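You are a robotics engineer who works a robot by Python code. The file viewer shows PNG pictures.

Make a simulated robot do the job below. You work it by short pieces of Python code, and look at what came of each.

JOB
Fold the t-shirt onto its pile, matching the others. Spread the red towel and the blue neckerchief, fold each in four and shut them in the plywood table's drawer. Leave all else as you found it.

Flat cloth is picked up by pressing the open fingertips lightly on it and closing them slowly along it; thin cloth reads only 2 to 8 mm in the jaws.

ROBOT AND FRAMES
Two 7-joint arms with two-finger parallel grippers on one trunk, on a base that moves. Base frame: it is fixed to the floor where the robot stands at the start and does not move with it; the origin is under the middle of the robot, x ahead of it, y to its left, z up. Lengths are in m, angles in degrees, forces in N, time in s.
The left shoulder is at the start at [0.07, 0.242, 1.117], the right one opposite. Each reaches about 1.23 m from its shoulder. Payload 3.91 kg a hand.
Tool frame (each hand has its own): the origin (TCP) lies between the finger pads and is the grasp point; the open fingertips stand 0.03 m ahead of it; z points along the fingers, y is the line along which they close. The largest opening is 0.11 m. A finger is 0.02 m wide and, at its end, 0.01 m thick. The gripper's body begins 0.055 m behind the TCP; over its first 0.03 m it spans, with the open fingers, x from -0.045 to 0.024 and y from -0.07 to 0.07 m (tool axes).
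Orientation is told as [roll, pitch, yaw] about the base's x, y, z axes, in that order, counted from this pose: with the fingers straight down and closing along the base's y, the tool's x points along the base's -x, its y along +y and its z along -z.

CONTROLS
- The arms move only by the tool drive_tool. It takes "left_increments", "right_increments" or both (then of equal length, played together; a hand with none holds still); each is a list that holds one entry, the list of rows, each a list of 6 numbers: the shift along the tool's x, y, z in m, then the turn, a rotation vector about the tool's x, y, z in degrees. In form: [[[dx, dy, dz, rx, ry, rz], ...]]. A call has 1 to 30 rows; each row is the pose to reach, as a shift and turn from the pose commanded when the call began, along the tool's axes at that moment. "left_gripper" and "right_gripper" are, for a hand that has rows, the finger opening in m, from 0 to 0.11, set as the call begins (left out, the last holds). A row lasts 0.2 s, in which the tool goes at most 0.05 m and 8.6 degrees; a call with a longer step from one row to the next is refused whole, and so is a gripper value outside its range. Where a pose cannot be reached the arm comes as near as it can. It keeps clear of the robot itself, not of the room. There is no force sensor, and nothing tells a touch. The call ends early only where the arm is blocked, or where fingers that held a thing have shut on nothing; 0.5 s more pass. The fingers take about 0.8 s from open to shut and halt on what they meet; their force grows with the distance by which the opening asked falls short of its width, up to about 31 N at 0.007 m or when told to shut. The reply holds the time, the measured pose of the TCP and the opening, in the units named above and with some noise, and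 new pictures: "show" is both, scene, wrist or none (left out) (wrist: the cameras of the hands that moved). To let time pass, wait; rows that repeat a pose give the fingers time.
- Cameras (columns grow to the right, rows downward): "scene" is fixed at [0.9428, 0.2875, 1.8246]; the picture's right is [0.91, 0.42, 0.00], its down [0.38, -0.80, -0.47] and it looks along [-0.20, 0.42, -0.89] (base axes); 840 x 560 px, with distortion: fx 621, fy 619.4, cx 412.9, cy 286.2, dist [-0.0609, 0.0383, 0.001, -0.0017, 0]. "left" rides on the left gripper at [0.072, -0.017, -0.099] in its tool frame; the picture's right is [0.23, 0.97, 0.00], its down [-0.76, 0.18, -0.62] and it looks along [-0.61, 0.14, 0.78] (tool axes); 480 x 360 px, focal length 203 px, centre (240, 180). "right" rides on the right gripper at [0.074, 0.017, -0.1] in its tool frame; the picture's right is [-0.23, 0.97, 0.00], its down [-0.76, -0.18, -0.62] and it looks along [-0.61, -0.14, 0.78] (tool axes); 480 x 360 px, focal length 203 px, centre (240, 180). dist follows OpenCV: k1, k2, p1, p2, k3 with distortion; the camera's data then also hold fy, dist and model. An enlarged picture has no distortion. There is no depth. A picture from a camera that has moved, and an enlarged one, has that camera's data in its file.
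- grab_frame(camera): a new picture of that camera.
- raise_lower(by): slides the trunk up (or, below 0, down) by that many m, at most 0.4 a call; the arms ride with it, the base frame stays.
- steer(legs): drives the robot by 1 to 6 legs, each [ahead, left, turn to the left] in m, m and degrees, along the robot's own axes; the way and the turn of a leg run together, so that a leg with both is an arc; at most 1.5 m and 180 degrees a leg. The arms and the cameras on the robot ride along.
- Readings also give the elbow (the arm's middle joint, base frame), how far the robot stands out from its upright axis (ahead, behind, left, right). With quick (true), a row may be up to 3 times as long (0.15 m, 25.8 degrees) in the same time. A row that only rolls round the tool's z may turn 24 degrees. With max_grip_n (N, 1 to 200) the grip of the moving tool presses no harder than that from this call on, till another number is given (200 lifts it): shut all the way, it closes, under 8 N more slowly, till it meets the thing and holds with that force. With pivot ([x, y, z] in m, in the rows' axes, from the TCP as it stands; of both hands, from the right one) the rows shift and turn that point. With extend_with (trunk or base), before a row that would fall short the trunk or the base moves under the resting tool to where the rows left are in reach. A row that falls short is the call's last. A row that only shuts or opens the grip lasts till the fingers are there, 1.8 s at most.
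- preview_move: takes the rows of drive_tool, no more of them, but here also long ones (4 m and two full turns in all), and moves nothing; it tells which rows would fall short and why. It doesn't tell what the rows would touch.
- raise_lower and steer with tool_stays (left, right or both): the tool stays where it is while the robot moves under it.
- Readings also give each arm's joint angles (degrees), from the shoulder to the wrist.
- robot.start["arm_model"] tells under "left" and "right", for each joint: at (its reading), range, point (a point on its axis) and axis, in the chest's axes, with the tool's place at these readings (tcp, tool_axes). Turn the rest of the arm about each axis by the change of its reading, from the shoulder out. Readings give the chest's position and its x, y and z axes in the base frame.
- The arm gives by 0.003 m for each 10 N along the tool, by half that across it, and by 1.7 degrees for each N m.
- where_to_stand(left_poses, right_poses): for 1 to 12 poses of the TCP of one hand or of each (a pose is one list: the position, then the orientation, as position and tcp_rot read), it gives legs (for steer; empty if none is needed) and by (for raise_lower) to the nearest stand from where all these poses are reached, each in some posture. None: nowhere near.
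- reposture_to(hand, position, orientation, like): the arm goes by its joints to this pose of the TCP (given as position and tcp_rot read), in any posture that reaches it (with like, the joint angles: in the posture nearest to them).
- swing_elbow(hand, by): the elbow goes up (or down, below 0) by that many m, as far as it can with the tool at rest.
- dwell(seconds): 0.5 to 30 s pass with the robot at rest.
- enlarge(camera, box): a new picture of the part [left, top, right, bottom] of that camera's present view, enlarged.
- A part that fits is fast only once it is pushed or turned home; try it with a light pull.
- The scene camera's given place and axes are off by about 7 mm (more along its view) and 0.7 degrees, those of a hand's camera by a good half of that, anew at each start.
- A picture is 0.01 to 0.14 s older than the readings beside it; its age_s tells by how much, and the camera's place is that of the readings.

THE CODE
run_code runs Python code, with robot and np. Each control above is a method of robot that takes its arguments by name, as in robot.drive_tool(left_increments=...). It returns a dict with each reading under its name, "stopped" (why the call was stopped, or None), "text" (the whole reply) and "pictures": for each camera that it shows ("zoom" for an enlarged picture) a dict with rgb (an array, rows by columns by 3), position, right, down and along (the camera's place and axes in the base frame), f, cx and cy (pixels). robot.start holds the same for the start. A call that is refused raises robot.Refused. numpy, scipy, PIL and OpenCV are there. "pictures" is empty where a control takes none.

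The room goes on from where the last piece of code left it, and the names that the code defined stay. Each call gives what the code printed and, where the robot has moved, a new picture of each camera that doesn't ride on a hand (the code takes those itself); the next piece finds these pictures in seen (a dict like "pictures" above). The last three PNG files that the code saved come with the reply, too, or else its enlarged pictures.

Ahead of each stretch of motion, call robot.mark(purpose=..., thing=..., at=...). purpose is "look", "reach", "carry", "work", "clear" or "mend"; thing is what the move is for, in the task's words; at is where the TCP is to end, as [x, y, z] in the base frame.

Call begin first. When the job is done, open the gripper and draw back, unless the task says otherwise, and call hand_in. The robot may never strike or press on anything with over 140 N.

Request:
begin()

```text
The code runs in /workdir/runs/start0.
t: 0.0
left_position: [0.5344, 0.6648, 1.0194]
left_tcp_rot: [0.3, 0.0, 0.3]
left_gripper_width: 0.11
left_joint angles: [-49.8, 83.1, 65.4, 115.8, 91.6, -105.5, 20.2]
left_elbow: [0.056, 0.783, 1.085]
right_position: [0.7313, 0.1127, 1.0542]
right_tcp_rot: [0.0, 0.0, 0.0]
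right_gripper_width: 0.11
right_joint angles: [96.7, 18.5, -83.5, 97.3, 96.9, -97.0, 79.6]
right_elbow: [0.59, -0.379, 1.183]
trunk travel left (down, up): [-0.562, 0.378]
robot x, y, heading: [-0.0021, 0.0001, 0.2]
stands out: [0.78, 0.27, 0.87, 0.44]
chest position: [0.0145, 0.0109, 1.1169]
chest axes: [[0.9999, -0.0003, -0.013], [0.0002, 1.0, -0.0098], [0.013, 0.0098, 0.9999]]
at 0 s; pictures: scene
```

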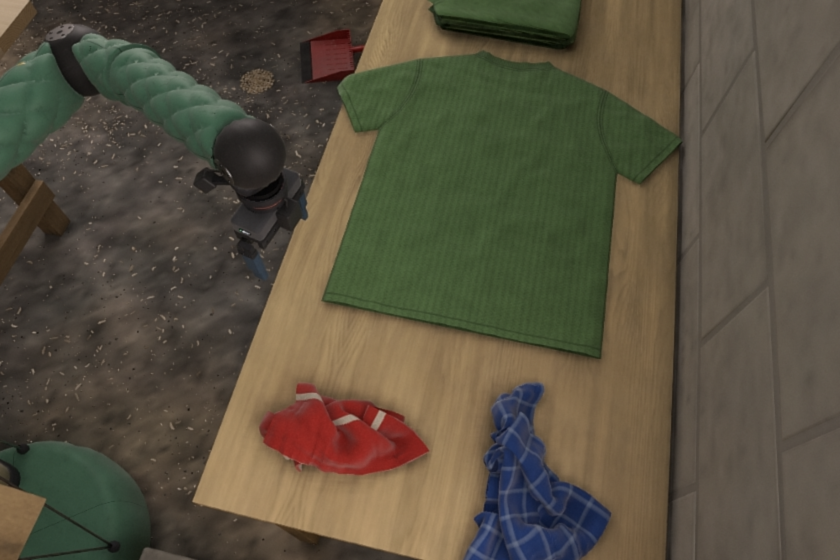

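```python
import numpy as np, cv2, json
from PIL import Image
s=robot.start
for k,v in s.items():
    if k not in('pictures','text'): print(k, v)
print({k:(v if k!='rgb' else v.shape) for k,v in s['pictures']['scene'].items()})
for c in ['left','right']:
    r=robot.grab_frame(camera=c)
    p=r['pictures'][c]
    print({k:(v if k!='rgb' else v.shape) for k,v in p.items()})
    Image.fromarray(p['rgb']).resize((960,720),Image.LANCZOS).save(f'{c}.png')
print([m for m in dir(robot) if not m.startswith('_')])
```

```text
stopped None
t 0.0
left_position [0.5344, 0.6648, 1.0194]
left_tcp_rot [0.3, 0.0, 0.3]
left_gripper_width 0.11
left_joint angles [-49.8, 83.1, 65.4, 115.8, 91.6, -105.5, 20.2]
left_elbow [0.056, 0.783, 1.085]
right_position [0.7313, 0.1127, 1.0542]
right_tcp_rot [0.0, 0.0, 0.0]
right_gripper_width 0.11
right_joint angles [96.7, 18.5, -83.5, 97.3, 96.9, -97.0, 79.6]
right_elbow [0.59, -0.379, 1.183]
trunk travel left (down, up) [-0.562, 0.378]
robot x, y, heading [-0.0021, 0.0001, 0.2]
stands out [0.78, 0.27, 0.87, 0.44]
chest position [0.0145, 0.0109, 1.1169]
chest axes [[0.9999, -0.0003, -0.013], [0.0002, 1.0, -0.0098], [0.013, 0.0098, 0.9999]]
arm_model {'left': {'at': [-49.77, 83.06, 65.42, 115.8, 91.6, -105.46, 20.24], 'range': [[-66.0, 170.0], [-23.0, 147.0], [-147.0, 147.0], [2.0, 144.0], [-164.0, 164.0], [-115.0, 115.0], [-172.0, 172.0]], 'point': [[0.0555, 0.145, 0.0022], [0.0555, 0.2316, 0.0031], [0.0406, 0.3927, -0.0082], [0.0415, 0.7728, -0.0242], [0.1974, 0.7541, 0.0229], [0.5026, 0.6401, 0.1184], [0.504, 0.6415, 0.0635]], 'axis': [[0.0001, -1.0, -0.0098], [0.6557, 0.0075, -0.755], [0.0914, -0.9934, 0.0696], [0.2845, -0.0409, -0.9578], [-0.8989, 0.3358, -0.2813], [-0.3409, -0.9396, -0.032], [-0.0255, -0.0248, 0.9994]], 'slides': [False, False, False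, False, False, False, False], 'tcp': [0.5074, 0.6448, -0.0714], 'tool_axes': [[-0.9997, -0.0047, -0.0256], [-0.0053, 0.9997, 0.0247], [0.0255, 0.0248, -0.9994]]}, 'right': {'at': [96.73, 18.47, -83.48, 97.3, 96.85, -97.01, 79.61], 'range': [[-66.0, 170.0], [-23.0, 147.0], [-147.0, 147.0], [2.0, 144.0], [-164.0, 164.0], [-115.0, 115.0], [-172.0, 172.0]], 'point': [[0.0555, -0.1668, -0.0008], [0.0555, -0.2534, -0.0017], [0.2081, -0.305, 0.0179], [0.5752, -0.3904, 0.0694], [0.6392, -0.2421, 0.098], [0.6987, 0.0884, 0.1476], [0.7002, 0.0895, 0.0926]], 'axis': [[0.0001, -1.0, -0.0098], [0.1301, 0.0097, -0.9915], [0.9405, -0.3179, 0.1203], [-0.1649, -0.1172, 0.9793], [0.1753, 0.9736, 0.1461], [0.9833, -0.1804, 0.0222], [0.0262, 0.0199, -0.9995]], 'slides': [False, False, False, False, False, False, False], 'tcp': [0.7037, 0.0922, -0.0423], 'tool_axes': [[-0.9997, 0.0, -0.0262], [-0.0005, 0.9998, 0.0199], [0.0262, 0.0199, -0.9995]]}}
{'position': array([0.9428, 0.2875, 1.8246]), 'right': array([0.9057, 0.4238, 0.    ]), 'down': array([ 0.3751, -0.8017, -0.4654]), 'along': array([-0.1972,  0.4215, -0.8851]), 'f': 621.0, 'cx': 412.9, 'cy': 286.2, 'fy': 619.4, 'dist': array([-0.0609,  0.0383,  0.001 , -0.0017,  0.    ]), 'model': 'radial', 'age_s': 0.051, 'rgb': (560, 840, 3)}
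{'position': array([0.4623, 0.6469, 1.117 ]), 'right': array([-0.233 ,  0.9725,  0.0052]), 'down': array([0.7606, 0.179 , 0.6241]), 'along': array([ 0.606 ,  0.1494, -0.7814]), 'f': 203.0, 'cx': 240.0, 'cy': 180.0, 'age_s': 0.031, 'rgb': (360, 480, 3)}
{'position': array([0.6579, 0.1296, 1.1537]), 'right': array([2.264e-01, 9.740e-01, 4.000e-04]), 'down': array([ 0.7613, -0.1772,  0.6237]), 'along': array([ 0.6076, -0.1409, -0.7817]), 'f': 203.0, 'cx': 240.0, 'cy': 180.0, 'age_s': 0.024, 'rgb': (360, 480, 3)}
['Refused', 'start']
at 0 s; pictures: left.png, right.png
```

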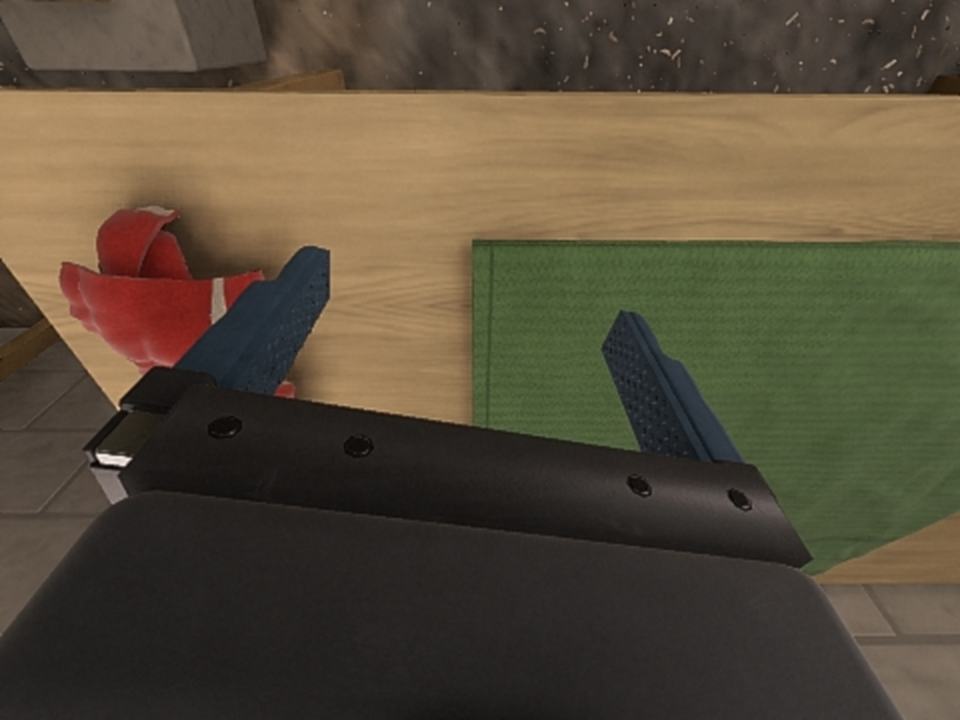

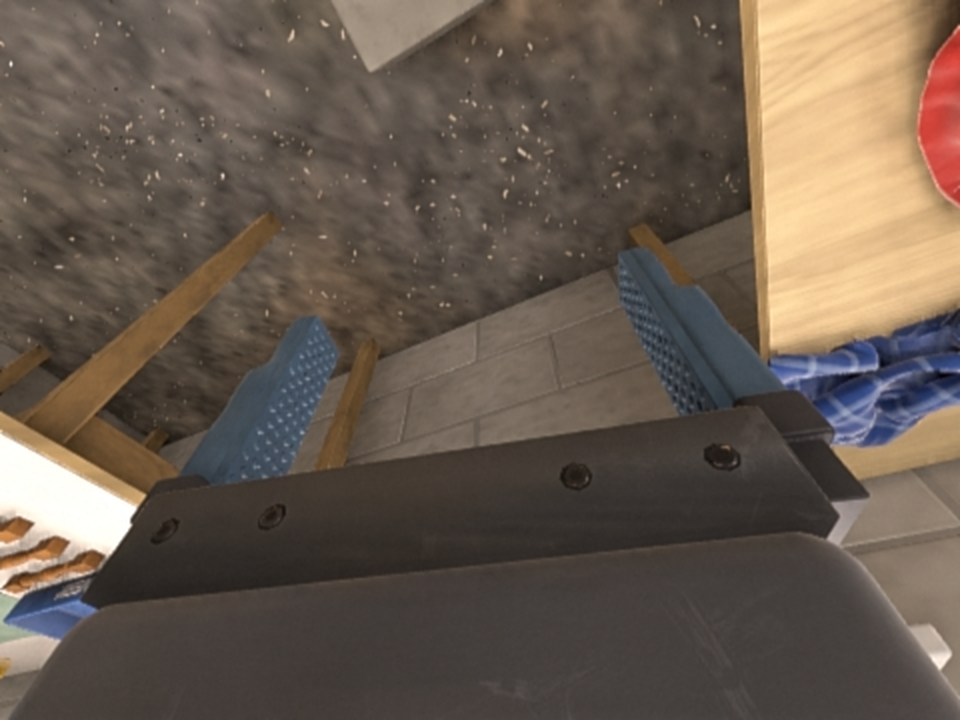

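```python
from scipy.spatial.transform import Rotation as Ro
SC=s['pictures']['scene']
def ray(p,u,v):
    f=p['f'];fy=p.get('fy',f)
    if p.get('dist') is not None:
        K=np.array([[f,0,p['cx']],[0,fy,p['cy']],[0,0,1.]])
        x,y=cv2.undistortPoints(np.array([[[u,v]]],float),K,np.array(p['dist'],float))[0,0]
    else: x=(u-p['cx'])/f;y=(v-p['cy'])/fy
    d=np.array(p['right'])*x+np.array(p['down'])*y+np.array(p['along'])
    return np.array(p['position']),d/np.linalg.norm(d)
def onz(p,u,v,z):
    o,d=ray(p,u,v);return o+d*(z-o[2])/d[2]
def proj(p,P):
    P=np.atleast_2d(P)-np.array(p['position'])
    zc=P@np.array(p['along']);x=P@np.array(p['right'])/zc;y=P@np.array(p['down'])/zc
    if p.get('dist') is not None:
        k1,k2,p1,p2,k3=p['dist'];r2=x*x+y*y;k=1+k1*r2+k2*r2**2+k3*r2**3
        x,y=x*k+2*p1*x*y+p2*(r2+2*x*x),y*k+p1*(r2+2*y*y)+2*p2*x*y
    return np.c_[x*p['f']+p['cx'],y*p.get('fy',p['f'])+p['cy']]
def tri(*obs):
    A=np.zeros((3,3));b=np.zeros(3);R=[ray(*o) for o in obs]
    for o,d in R:
        M=np.eye(3)-np.outer(d,d);A+=M;b+=M@o
    X=np.linalg.solve(A,b)
    return X,[round(float(np.linalg.norm(np.cross(X-o,d))),4) for o,d in R]
np.set_printoptions(precision=4,suppress=True,linewidth=160)
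L0=robot.grab_frame(camera='left')['pictures']['left'];R0=robot.grab_frame(camera='right')['pictures']['right']
print(tri((SC,323,300),(L0,236,120)))
Z0={}
for n,b in dict(pile=[400,0,620,110],low=[230,360,450,506],blue=[430,370,700,560]).items():
    r=robot.enlarge(camera='scene',box=b);Z0[n]=r['pictures']['zoom'];print(Z0[n]['rgb'].shape)
    Image.fromarray(Z0[n]['rgb']).save(n+'.png')
```

```text
(array([0.5825, 0.6717, 0.8171]), [0.0009, 0.0009])
(564, 840, 3)
(564, 840, 3)
(564, 840, 3)
at 0 s; pictures: pile.png, low.png, blue.png
```

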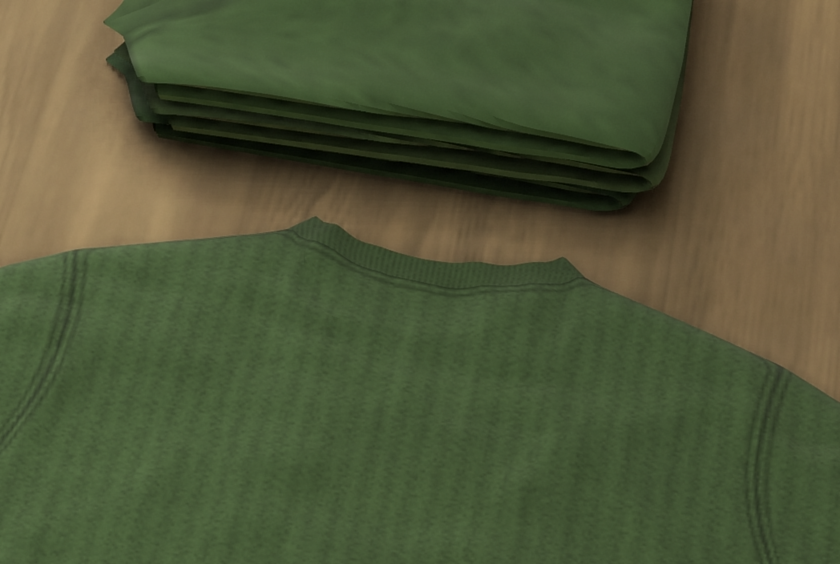

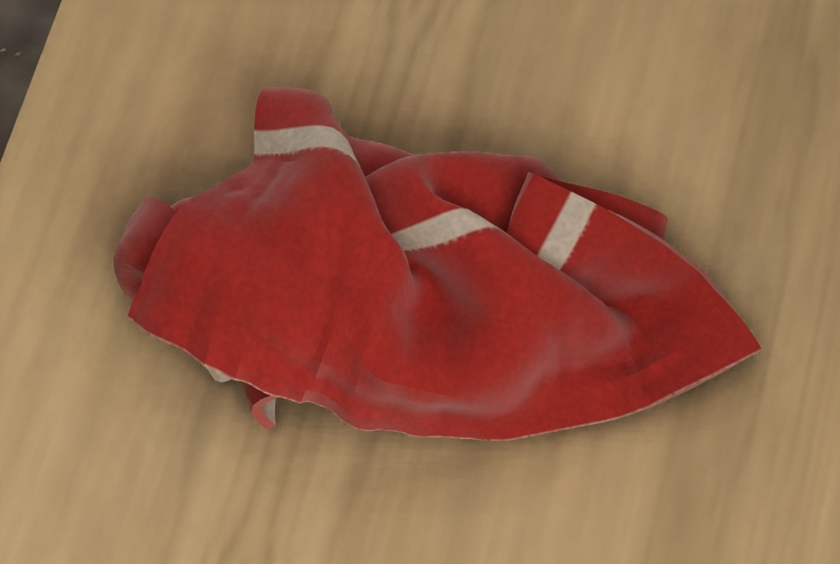

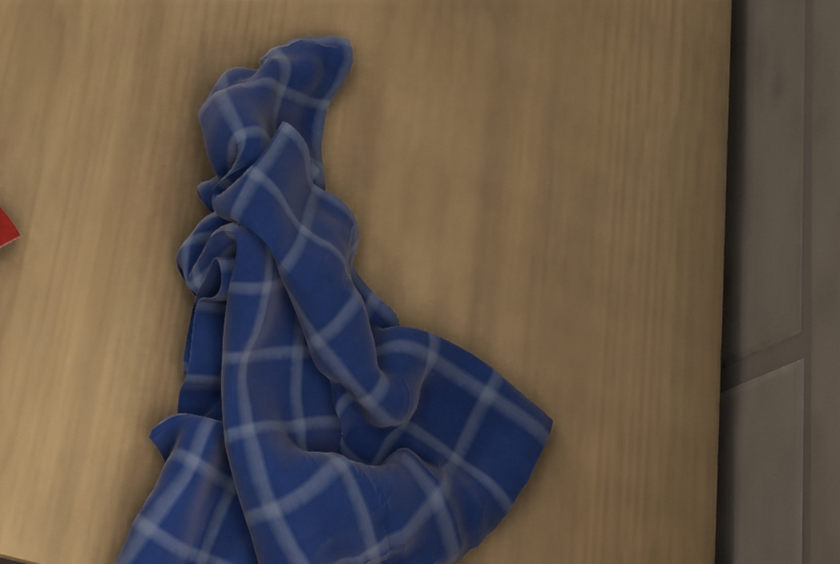

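```python
TZ=0.815
def ortho(p,x0,x1,y0,y1,z=None,res=0.002,grid=0.1,name=None):
    # picture: right = +x, up = +y
    z=TZ if z is None else z
    xs=np.arange(x0,x1,res);ys=np.arange(y1,y0,-res)
    X,Y=np.meshgrid(xs,ys);P=np.c_[X.ravel(),Y.ravel(),np.full(X.size,z)]
    uv=proj(p,P).astype(np.float32)
    zc=(P-np.array(p['position']))@np.array(p['along']);uv[zc<=0.01]=-100
    im=cv2.remap(p['rgb'],uv[:,0].reshape(X.shape),uv[:,1].reshape(X.shape),cv2.INTER_CUBIC)
    im=np.ascontiguousarray(im)
    if grid:
        ov=im.copy()
        for gx in np.arange(np.ceil(x0/grid-1e-6)*grid,x1,grid):
            c=int(round((gx-x0)/res));cv2.line(ov,(c,0),(c,im.shape[0]),(255,255,255),1)
        for gy in np.arange(np.ceil(y0/grid-1e-6)*grid,y1,grid):
            c=int(round((y1-gy)/res));cv2.line(ov,(0,c),(im.shape[1],c),(255,255,255),1)
        im=cv2.addWeighted(ov,0.3,im,0.7,0)
        for gx in np.arange(np.ceil(x0/grid-1e-6)*grid,x1,grid):
            c=int(round((gx-x0)/res));cv2.putText(im,f'{gx:.2f}',(c+2,12),0,0.4,(255,255,0),1)
        for gy in np.arange(np.ceil(y0/grid-1e-6)*grid,y1,grid):
            c=int(round((y1-gy)/res));cv2.putText(im,f'{gy:.2f}',(2,c-2),0,0.4,(255,255,0),1)
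    if name: Image.fromarray(im).save(name)
    return im
ortho(SC,0.2,1.5,0.1,1.9,name='o.png',res=0.0016);
ortho(L0,0.2,1.5,0.1,1.9,name='oL.png',res=0.0016);
for n,uv in dict(hemL=(323,300),hemR=(601,357),pitL=(379,128),pitR=(617,174),slL1=(355,132),slL2=(337,87),slR1=(638,183),slR2=(682,143),shL=(419,59),shR=(603,90),nL=(483,52),nR=(549,63),tabc=(194,501),tab2=(384,0),tab3=(667,559),tab4=(682,0),pile1=(440,29),pile2=(572,48)).items():
    print(n,onz(SC,*uv,TZ))
```

```text
hemL [0.582  0.6734 0.815 ]
hemR [1.0744 0.7808 0.815 ]
pitL [0.4905 1.0839 0.815 ]
pitR [0.9868 1.1823 0.815 ]
slL1 [0.4493 1.0524 0.815 ]
slL2 [0.3516 1.1525 0.815 ]
slR1 [1.0324 1.1786 0.815 ]
slR2 [1.0904 1.3239 0.815 ]
shL [0.4799 1.3107 0.815 ]
shR [0.8926 1.3994 0.815 ]
nL [0.6045 1.3955 0.815 ]
nR [0.7552 1.4277 0.815 ]
tabc [0.5689 0.2776 0.815 ]
tab2 [0.3147 1.4631 0.815 ]
tab3 [1.2648 0.5082 0.815 ]
tab4 [0.9841 1.7875 0.815 ]
pile1 [0.4825 1.4248 0.815 ]
pile2 [0.7879 1.4989 0.815 ]
at 0 s; pictures: o.png, oL.png
```

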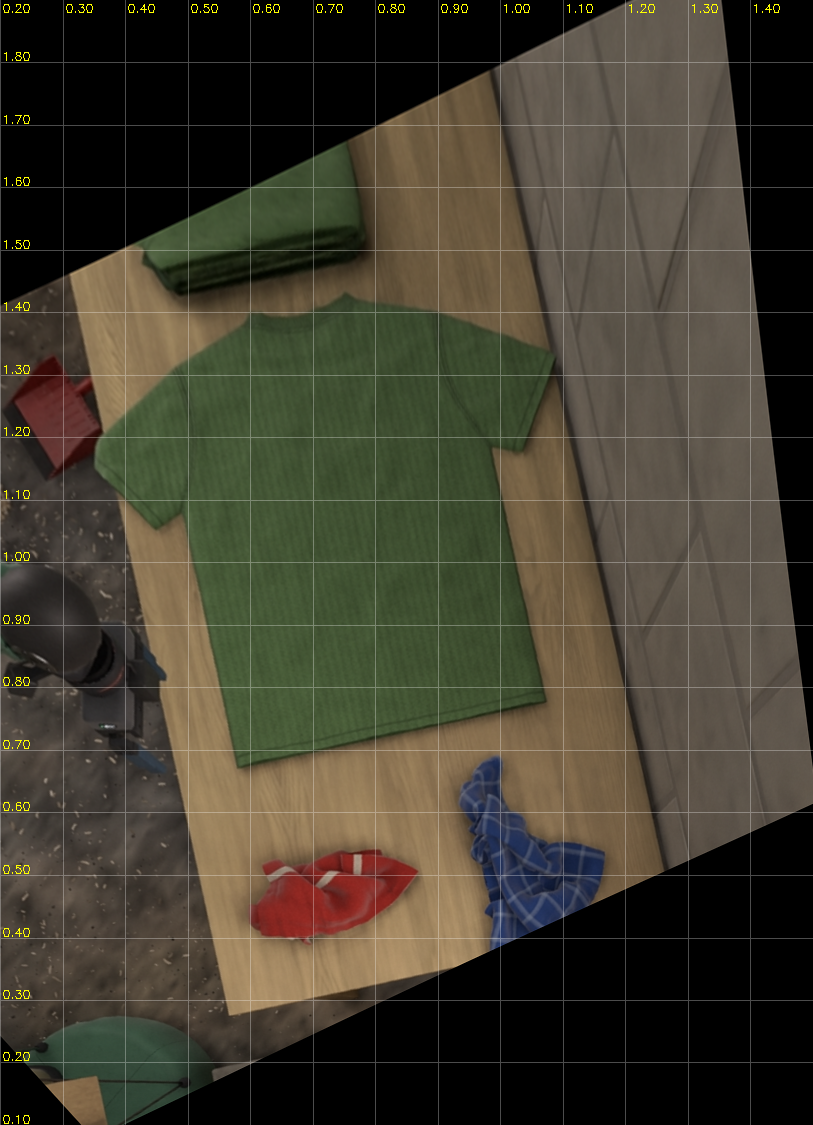

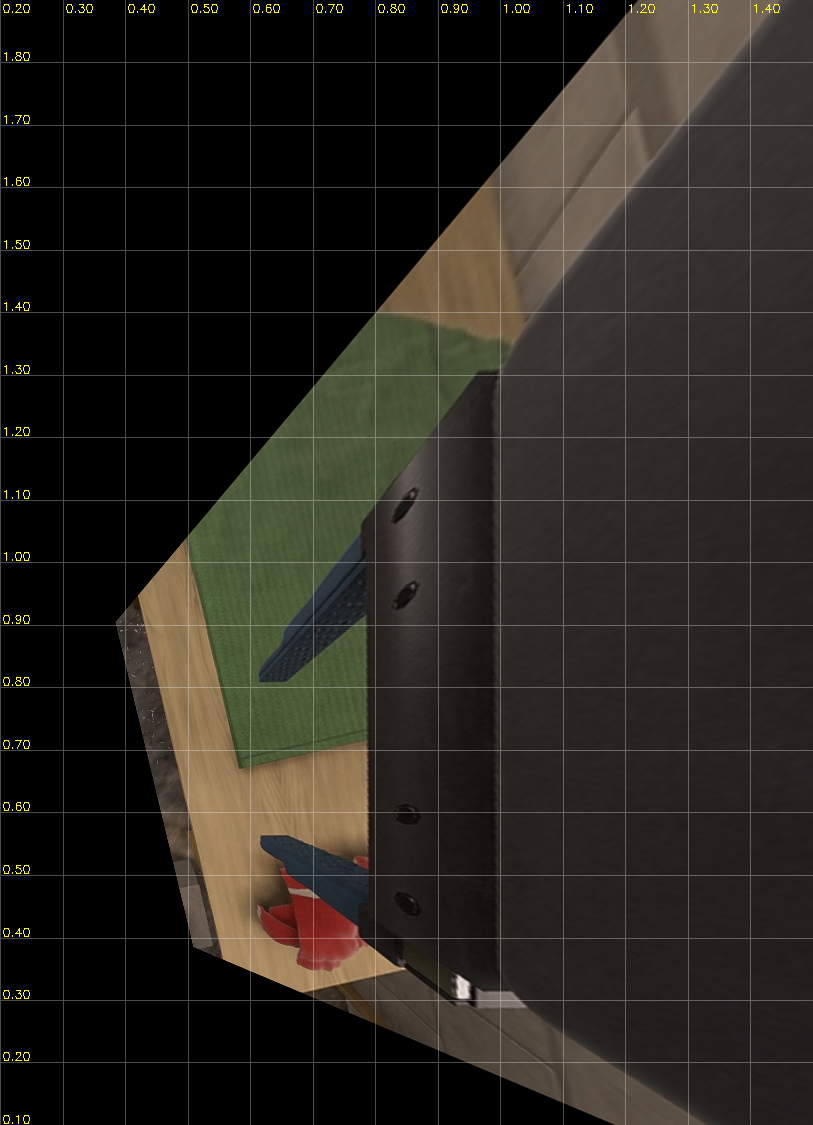

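```python
def zoom(cam,box,name=None):
    r=robot.enlarge(camera=cam,box=[int(b) for b in box]);p=r['pictures']['zoom']
    if name: Image.fromarray(p['rgb']).save(name)
    return p
a=zoom('scene',[0,0,420,280],'a.png');b=zoom('scene',[0,330,345,560],'b.png');c=zoom('right',[0,120,240,360],'c.png')
```

```text
at 0 s; pictures: a.png, b.png, c.png
```

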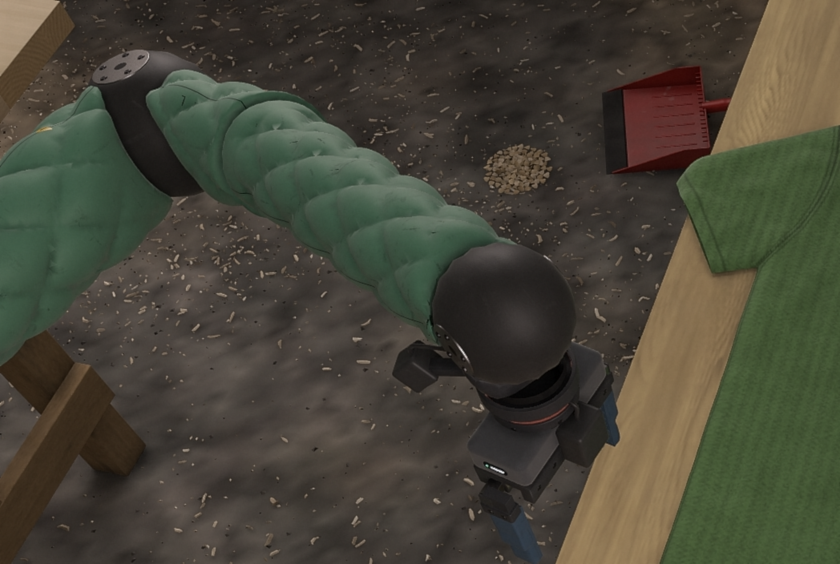

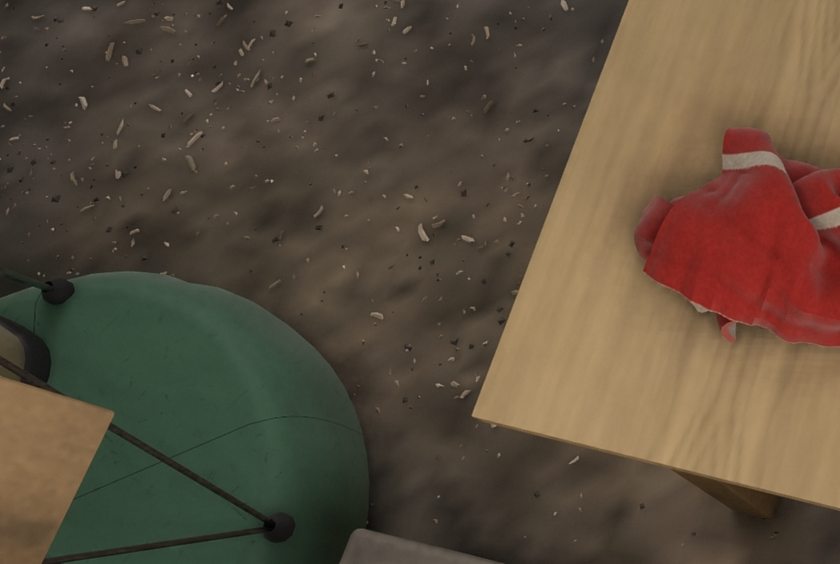

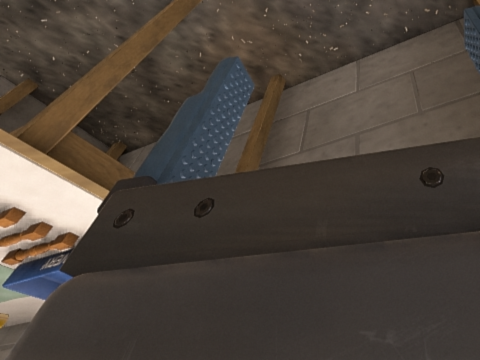

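```python
for n,uv in dict(sawfoot=(62,236),sawfoot2=(72,224),chips=(256,81),pan1=(302,84),pan2=(302,45),pan3=(352,80),pan4=(350,33),leg=(316,542),base1=(150,530),base2=(60,441)).items():
    print(n,onz(SC,*uv,0), onz(SC,*uv,0.2))
for z in [0,0.2,0.4,0.6,0.7,0.8,0.9]:
    print(z,'board',onz(SC,36,10,z),onz(SC,30,0,z),onz(SC,0,55,z),'grey',onz(SC,147,547,z),onz(SC,205,560,z),'brown',onz(SC,46,499,z))
for z in [0,0.1,0.2,0.3,0.4]:
    print(z,'R',onz(R0,185,35,z),onz(R0,165,0,z),onz(R0,245,0,z),'L',onz(L0,98,35,z),onz(L0,133,31,z),onz(L0,14,33,z))
for n,uv in dict(leg1=(135,108),leg2=(185,171),leg3=(20,175),leg4=(318,114),wall1=(190,177),wall2=(375,105)).items(): print(n,onz(R0,*uv,0))
Image.fromarray(np.rot90(R0['rgb'],2)).resize((1440,1080),Image.LANCZOS).save('a.png')
Image.fromarray(np.rot90(L0['rgb'],2)).resize((1440,1080),Image.LANCZOS).save('b.png')
```

```text
sawfoot [-0.6667  0.8155  0.    ] [-0.4903  0.7576  0.2   ]
sawfoot2 [-0.6675  0.8707 -0.    ] [-0.491   0.8068  0.2   ]
chips [-0.4417  1.7429  0.    ] [-0.2899  1.5834  0.2   ]
pan1 [-0.2625  1.8062  0.    ] [-0.1304  1.6398  0.2   ]
pan2 [-0.3777  2.0051  0.    ] [-0.2329  1.8168  0.2   ]
pan3 [-0.0892  1.911   0.    ] [0.024  1.7331 0.2   ]
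pan4 [-0.2281  2.1562  0.    ] [-0.0998  1.9513  0.2   ]
leg [0.6329 0.3228 0.    ] [0.6669 0.319  0.2   ]
base1 [0.1999 0.1511 0.    ] [0.2813 0.1661 0.2   ]
base2 [-0.1929  0.24   -0.    ] [-0.0684  0.2452  0.2   ]
0 board [-1.5772  1.7111  0.    ] [-1.649   1.7528  0.    ] [-1.5203  1.4233  0.    ] grey [0.2187 0.111  0.    ] [0.382  0.1524 0.    ] brown [-0.1199  0.0906  0.    ]
0.2 board [-1.301   1.5551  0.2   ] [-1.3649  1.5922  0.2   ] [-1.2503  1.2988  0.2   ] grey [0.2981 0.1303 0.2   ] [0.4435 0.1672 0.2   ] brown [-0.0034  0.1122  0.2   ]
0.4 board [-1.0248  1.399   0.4   ] [-1.0808  1.4316  0.4   ] [-0.9803  1.1743  0.4   ] grey [0.3775 0.1497 0.4   ] [0.5049 0.182  0.4   ] brown [0.113  0.1338 0.4   ]
0.6 board [-0.7485  1.243   0.6   ] [-0.7967  1.271   0.6   ] [-0.7103  1.0498  0.6   ] grey [0.4568 0.169  0.6   ] [0.5664 0.1968 0.6   ] brown [0.2295 0.1553 0.6   ]
0.7 board [-0.6104  1.1649  0.7   ] [-0.6547  1.1907  0.7   ] [-0.5754  0.9875  0.7   ] grey [0.4965 0.1787 0.7   ] [0.5971 0.2042 0.7   ] brown [0.2878 0.1661 0.7   ]
0.8 board [-0.4723  1.0869  0.8   ] [-0.5126  1.1103  0.8   ] [-0.4404  0.9253  0.8   ] grey [0.5362 0.1884 0.8   ] [0.6279 0.2116 0.8   ] brown [0.346  0.1769 0.8   ]
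0.9 board [-0.3342  1.0089  0.9   ] [-0.3706  1.03    0.9   ] [-0.3054  0.863   0.9   ] grey [0.5759 0.1981 0.9   ] [0.6586 0.219  0.9   ] brown [0.4043 0.1877 0.9   ]
0 R [ 0.6602 -0.1319  0.    ] [ 0.5273 -0.1674  0.    ] [0.6044 0.1644 0.    ] L [0.6671 0.0491 0.    ] [0.6156 0.2022 0.    ] [ 0.7459 -0.3112  0.    ]
0.1 R [ 0.66   -0.1093  0.1   ] [ 0.5386 -0.1416  0.1   ] [0.6091 0.1613 0.1   ] L [0.6488 0.1026 0.1   ] [0.6019 0.242  0.1   ] [ 0.7205 -0.2255  0.1   ]
0.2 R [ 0.6598 -0.0866  0.2   ] [ 0.55   -0.1159  0.2   ] [0.6137 0.1583 0.2   ] L [0.6305 0.1561 0.2   ] [0.5882 0.2818 0.2   ] [ 0.6951 -0.1397  0.2   ]
0.3 R [ 0.6596 -0.0639  0.3   ] [ 0.5613 -0.0902  0.3   ] [0.6183 0.1553 0.3   ] L [0.6121 0.2096 0.3   ] [0.5745 0.3216 0.3   ] [ 0.6697 -0.0539  0.3   ]
0.4 R [ 0.6594 -0.0413  0.4   ] [ 0.5726 -0.0644  0.4   ] [0.623  0.1523 0.4   ] L [0.5938 0.2632 0.4   ] [0.5607 0.3614 0.4   ] [0.6443 0.0319 0.4   ]
leg1 [ 0.9115 -0.5396  0.    ]
leg2 [ 1.3884 -0.4361  0.    ]
leg3 [ 1.1548 -1.595   0.    ]
leg4 [1.1819 0.4706 0.    ]
wall1 [ 1.4463 -0.422   0.    ]
wall2 [1.2016 0.7821 0.    ]
at 0 s; pictures: a.png, b.png
```

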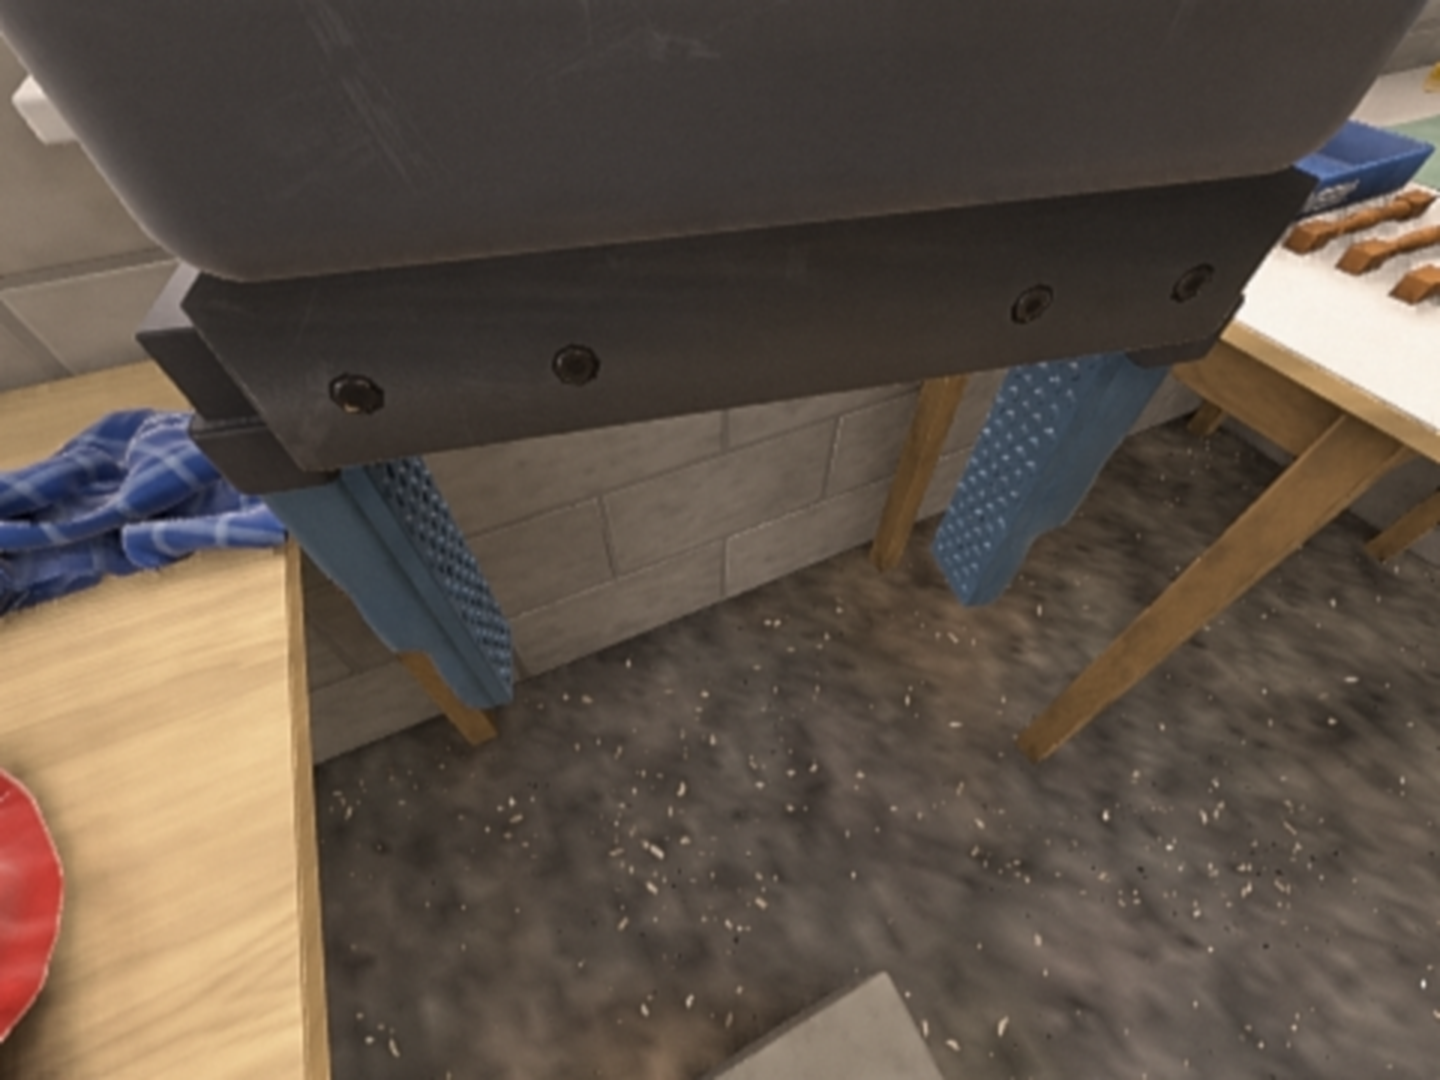

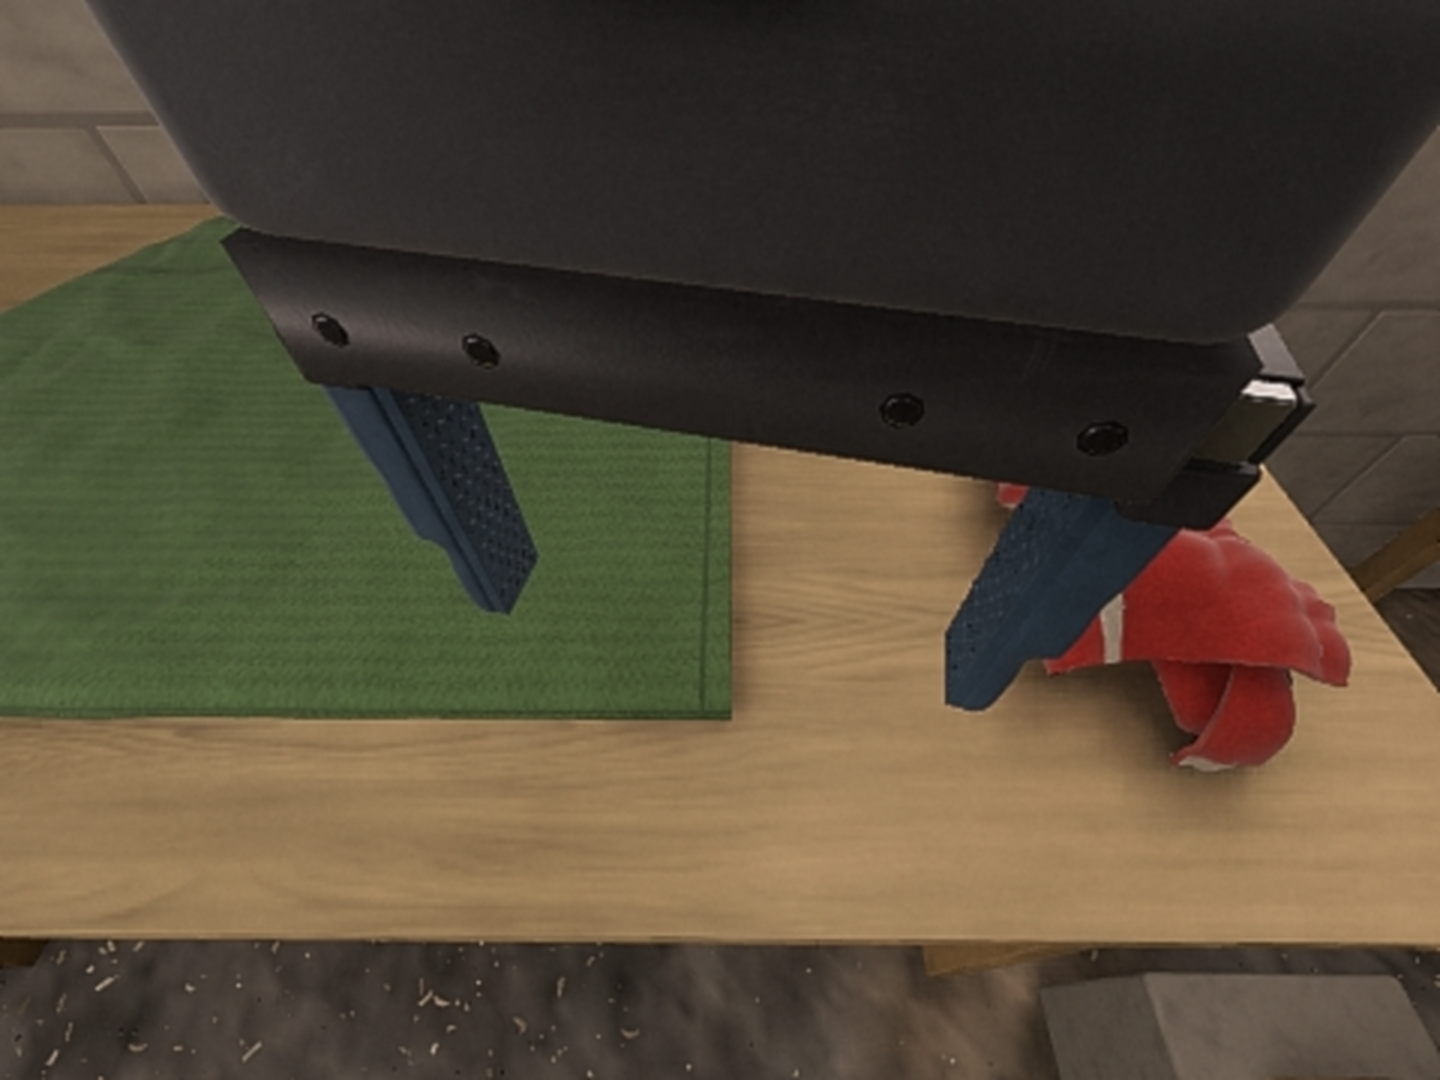

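```python
A=np.radians(12.2);T0=np.array([0.569,0.278,0]);RT=Ro.from_euler('z',A).as_matrix()
def W(u,v,z): return T0+RT@np.array([u,v,z],float)
def Tb(P): return RT.T@(np.array(P,float)-T0)
def tp(p,u,v,z=None): return Tb(onz(p,u,v,TZ if z is None else z))
def ort(p,u0,u1,v0,v1,z=None,res=0.001,grid=0.05,name=None,gain=1.0):
    # top view in the table frame: right=+u (to the wall), up=+v
    z=TZ if z is None else z
    us=np.arange(u0,u1-1e-9,res);vs=np.arange(v1,v0+1e-9,-res)
    U,V=np.meshgrid(us,vs);P=np.c_[U.ravel(),V.ravel(),np.full(U.size,z)]@RT.T+T0
    uv=proj(p,P).astype(np.float32)
    zc=(P-np.array(p['position']))@np.array(p['along']);uv[zc<=0.01]=-100
    im=cv2.remap(p['rgb'],uv[:,0].reshape(U.shape),uv[:,1].reshape(U.shape),cv2.INTER_CUBIC)
    im=np.ascontiguousarray(np.clip(im*float(gain),0,255).astype(np.uint8))
    if grid:
        ov=im.copy();gu=np.arange(np.ceil(u0/grid-1e-6)*grid,u1,grid);gv=np.arange(np.ceil(v0/grid-1e-6)*grid,v1,grid)
        for g in gu: c=int(round((g-u0)/res));cv2.line(ov,(c,0),(c,im.shape[0]),(255,255,255),1)
        for g in gv: c=int(round((v1-g)/res));cv2.line(ov,(0,c),(im.shape[1],c),(255,255,255),1)
        im=cv2.addWeighted(ov,0.22,im,0.78,0)
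        for g in gu: cv2.putText(im,f'{g:.2f}',(int(round((g-u0)/res))+2,12),0,0.38,(255,255,0),1)
        for g in gv: cv2.putText(im,f'{g:.2f}',(2,int(round((v1-g)/res))-2),0,0.38,(255,255,0),1)
    if name: Image.fromarray(im).save(name)
    return im
RD=np.diag([-1.,1,-1])
def rot2R(r): return Ro.from_euler('xyz',r,degrees=True).as_matrix()@RD
def R2rot(R): return Ro.from_matrix(R@RD).as_euler('xyz',degrees=True)
r=robot.grab_frame(camera='scene');print(r.keys());print(r['text'])
for i in range(4):
    r=robot.grab_frame(camera='left');print(r.get('left_position'),r.get('left_tcp_rot'),r.get('t'),r['pictures']['left']['position'])
o,d=ray(R0,465,322);o=Tb(o);d=RT.T@d;print('wall thing',o+d*(0.70-o[0])/d[0])
print('leg',tp(L0,475,42,0),tp(L0,170,37,0),tp(SC,316,542,0),tp(R0,318,114,0))
ort(SC,-0.1,0.8,-0.05,1.4,res=0.00125,name='o.png');
```

```text
dict_keys(['stopped', 'text', 'taken', 'pictures'])
taken
None None None [0.4623 0.6469 1.117 ]
None None None [0.4623 0.6469 1.117 ]
None None None [0.4623 0.6469 1.117 ]
None None None [0.4623 0.6469 1.117 ]
wall thing [0.7    0.0475 1.0086]
leg [0.0361 1.4685 0.    ] [0.0479 0.0755 0.    ] [0.0719 0.0303 0.    ] [0.6398 0.0588 0.    ]
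at 0 s; pictures: o.png
```

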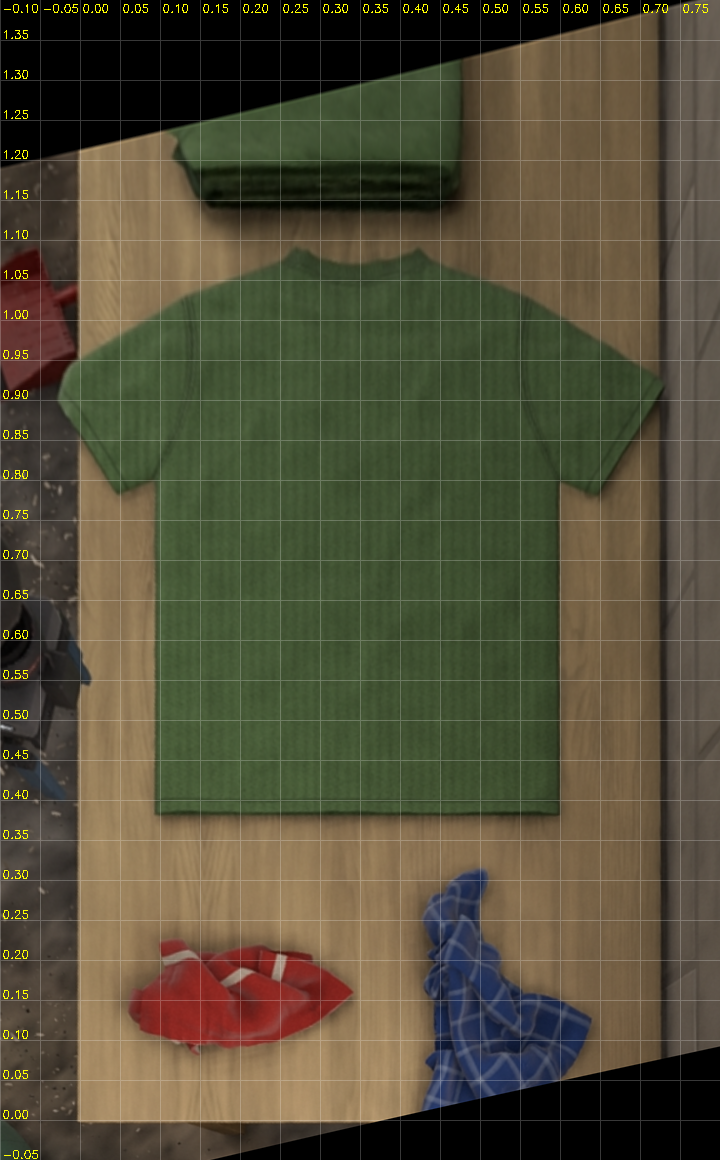

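```python
ST={}
CMD={}
def upd(r,sync=False):
    for k,v in r.items():
        if k not in('pictures','text'): ST[k]=v
    if sync:
        for h in('left','right'): CMD[h]=(np.array(r[h+'_position'],float),rot2R(r[h+'_tcp_rot']))
def rep(r=None):
    for h in('left','right'):
        p=Tb(ST[h+'_position']);R=RT.T@rot2R(ST[h+'_tcp_rot'])
        print(h,p,'rot',R2rot(R).round(1),'w',ST[h+'_gripper_width'],'err',(p-Tb(CMD[h][0])).round(4),'elb',Tb(ST[h+'_elbow']).round(2),ST[h+'_joint angles'])
    b=ST['robot x, y, heading'];print('t',ST['t'],'base',Tb([b[0],b[1],0])[:2],round(b[2]-12.2,1),'chest z',ST['chest position'][2],'out',ST['stands out'],'stopped',ST.get('stopped'))
upd(s,True)
def leg_to(u,v,hd=0,frm=None):
    b=ST['robot x, y, heading'] if frm is None else frm
    P=W(u,v,0)[:2]-np.array(b[:2]);th=np.radians(hd+12.2-b[2]);a=-np.radians(b[2])-th/2
    d=np.array([[np.cos(a),-np.sin(a)],[np.sin(a),np.cos(a)]])@P/np.sinc(th/2/np.pi)
    return [float(d[0]),float(d[1]),float(np.degrees(th))]
l2=leg_to(-0.42,0.64,frm=[-0.004,0.42,0.2]);print(l2)
robot.mark(purpose='reach',thing='t-shirt',at=W(0.114,1.305,1.02).tolist())
r=robot.steer(legs=[[0,0.42,0],l2]);upd(r,True);rep();print(r['text'])
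L1=robot.grab_frame(camera='left')['pictures']['left'];R1=robot.grab_frame(camera='right')['pictures']['right']
def up(p,name,k=2.5): Image.fromarray(np.rot90(p['rgb'],2)).resize((int(480*k),int(360*k)),Image.LANCZOS).save(name)
up(L1,'a.png');up(R1,'b.png')
```

```text
[0.06984276325918452, 0.39025186486726404, 12.000000000000002]
left [0.0757 0.5158 1.0184] rot [  0.3   0.1 -11.9] w 0.11 err [0. 0. 0.] elb [-0.36  0.73  1.09] [-50.1, 83.3, 64.8, 114.8, 91.6, -104.8, 19.5]
right [ 0.1515 -0.0658  1.0532] rot [  0.    0.  -12.2] w 0.11 err [0. 0. 0.] elb [-0.09 -0.51  1.18] [96.5, 17.7, -83.8, 96.1, 96.8, -97.1, 79.2]
t 5.8 base [-0.5863 -0.0159] -12.4 chest z 1.1163 out [0.78, 0.27, 0.87, 0.44] stopped stopped in leg 1: the robot was blocked (the scanner: something stands in an arm's way); the commanded pose is now the measured one
t: 5.8
left_position: [0.534, 0.7981, 1.0184]
left_tcp_rot: [0.3, 0.1, 0.3]
left_gripper_width: 0.11
left_joint angles: [-50.1, 83.3, 64.8, 114.8, 91.6, -104.8, 19.5]
left_elbow: [0.058, 0.917, 1.086]
right_position: [0.731, 0.2457, 1.0532]
right_tcp_rot: [0.0, 0.0, 0.0]
right_gripper_width: 0.11
right_joint angles: [96.5, 17.7, -83.8, 96.1, 96.8, -97.1, 79.2]
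right_elbow: [0.593, -0.239, 1.181]
trunk travel left (down, up): [-0.562, 0.378]
robot x, y, heading: [-0.0007, 0.1386, -0.2]
stands out: [0.78, 0.27, 0.87, 0.44]
chest position: [0.0088, 0.1383, 1.1163]
chest axes: [[1.0, -0.0004, -0.0078], [0.0004, 1.0, -0.0047], [0.0078, 0.0047, 1.0]]
stopped in leg 1: the robot was blocked (the scanner: something stands in an arm's way); the commanded pose is now the measured one
at 6 s; pictures: scene, a.png, b.png
```

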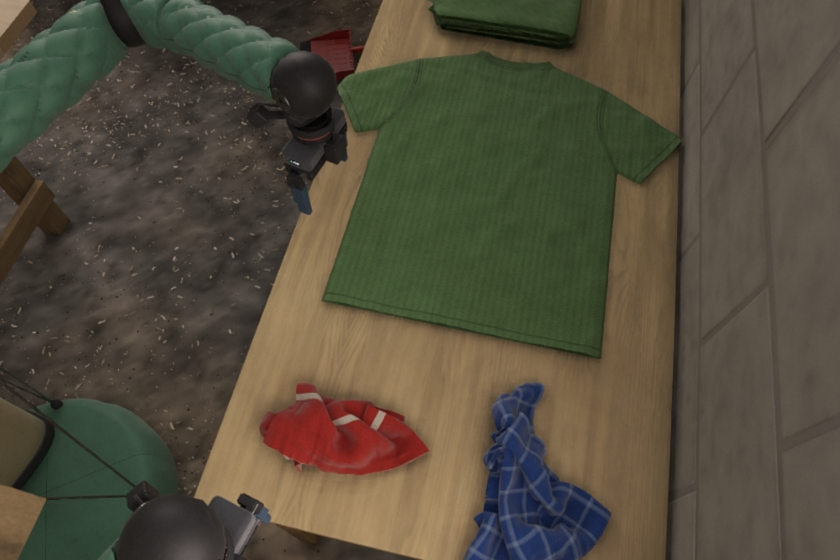

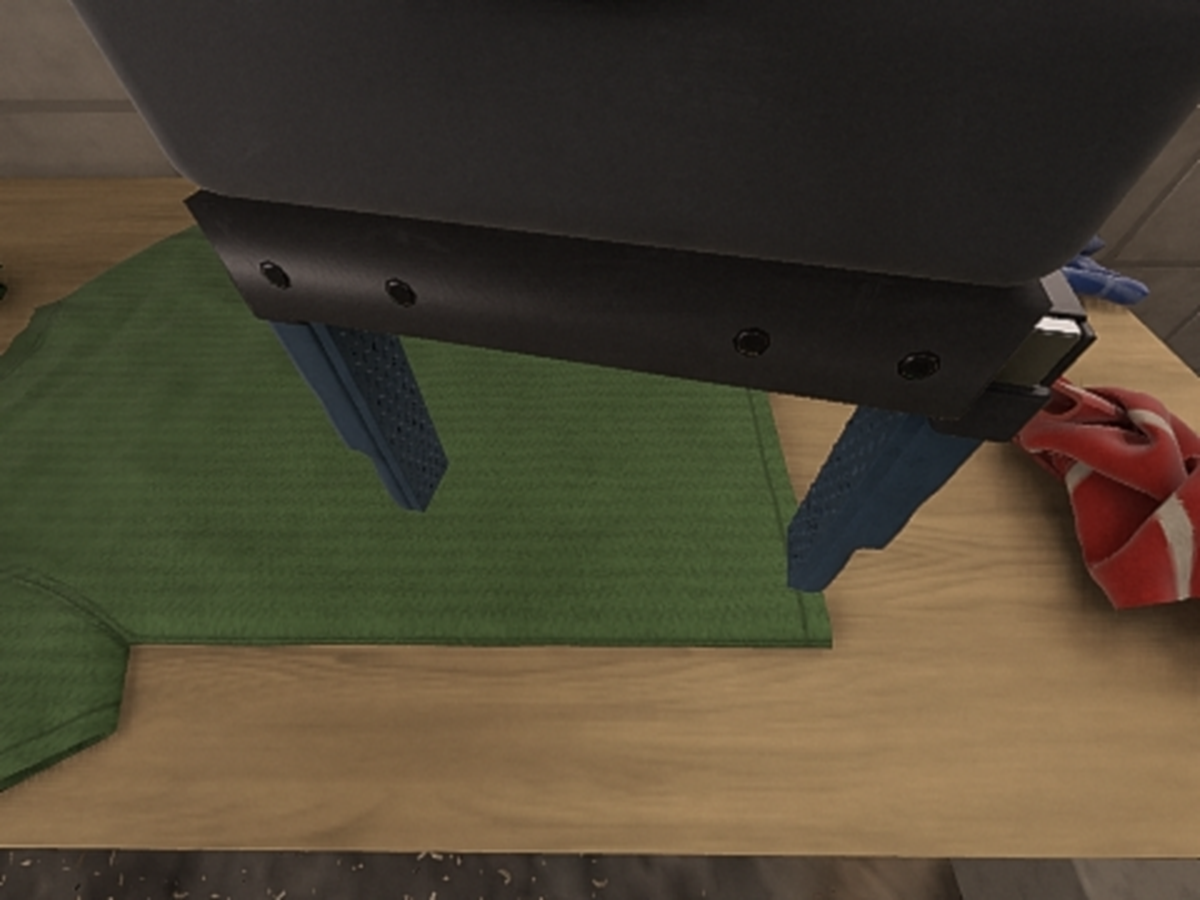

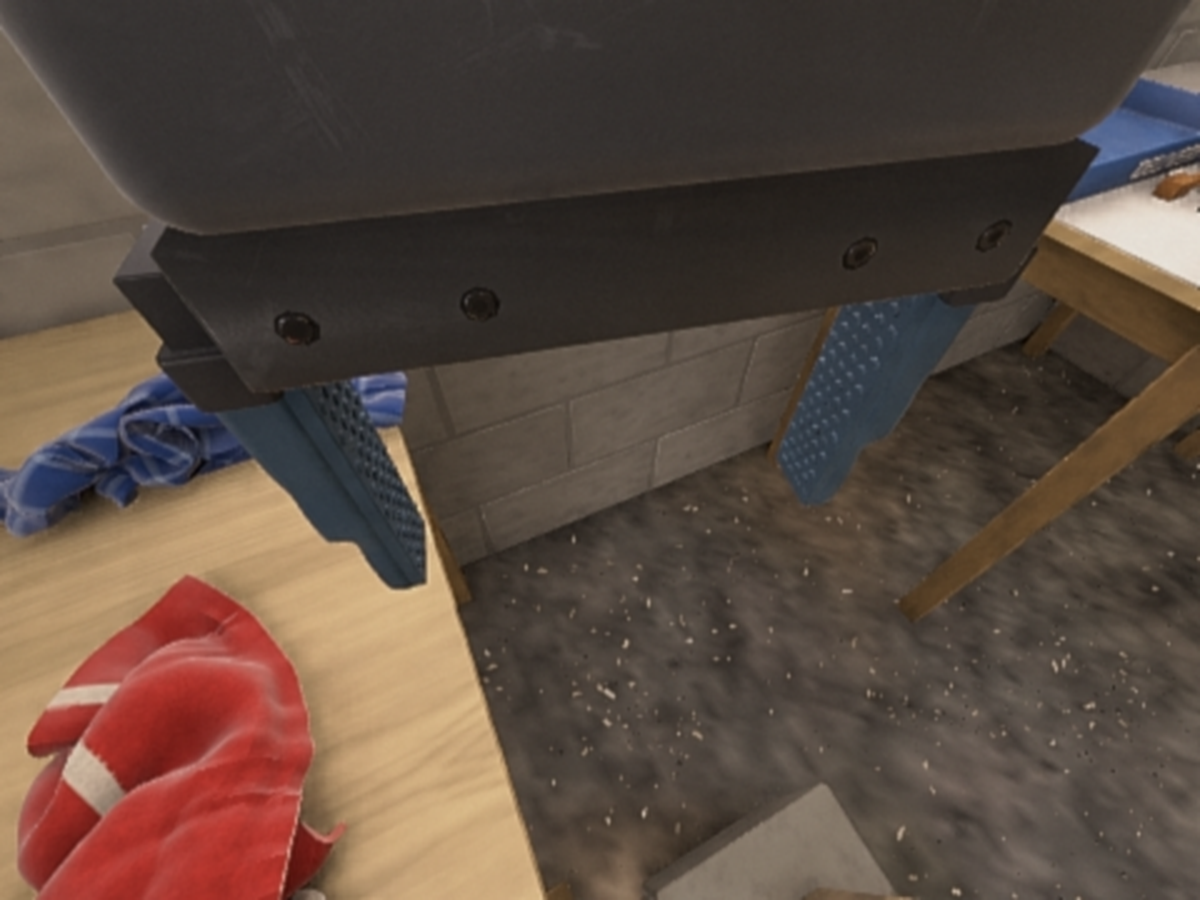

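```python
a=zoom('scene',[0,400,240,560],'a.png');b=zoom('right',[80,0,280,80],'b.png');c=zoom('left',[0,0,200,80],'c.png')
for z in [1.0,1.1,1.2,1.3,1.4,1.5,1.6]:
    print(z,onz(SC,46,499,z),onz(SC,0,484,z),onz(SC,22,560,z))
```

```text
1.0 [0.4625 0.1985 1.    ] [0.3951 0.1873 1.    ] [0.4841 0.1283 1.    ]
1.1 [0.5208 0.2093 1.1   ] [0.4615 0.1994 1.1   ] [0.5397 0.1476 1.1   ]
1.2 [0.579  0.2201 1.2   ] [0.5279 0.2116 1.2   ] [0.5953 0.1669 1.2   ]
1.3 [0.6372 0.2309 1.3   ] [0.5943 0.2237 1.3   ] [0.651  0.1862 1.3   ]
1.4 [0.6955 0.2417 1.4   ] [0.6608 0.2359 1.4   ] [0.7066 0.2055 1.4   ]
1.5 [0.7537 0.2525 1.5   ] [0.7272 0.248  1.5   ] [0.7622 0.2248 1.5   ]
1.6 [0.812  0.2633 1.6   ] [0.7936 0.2602 1.6   ] [0.8179 0.2441 1.6   ]
at 6 s; pictures: a.png, b.png, c.png
```

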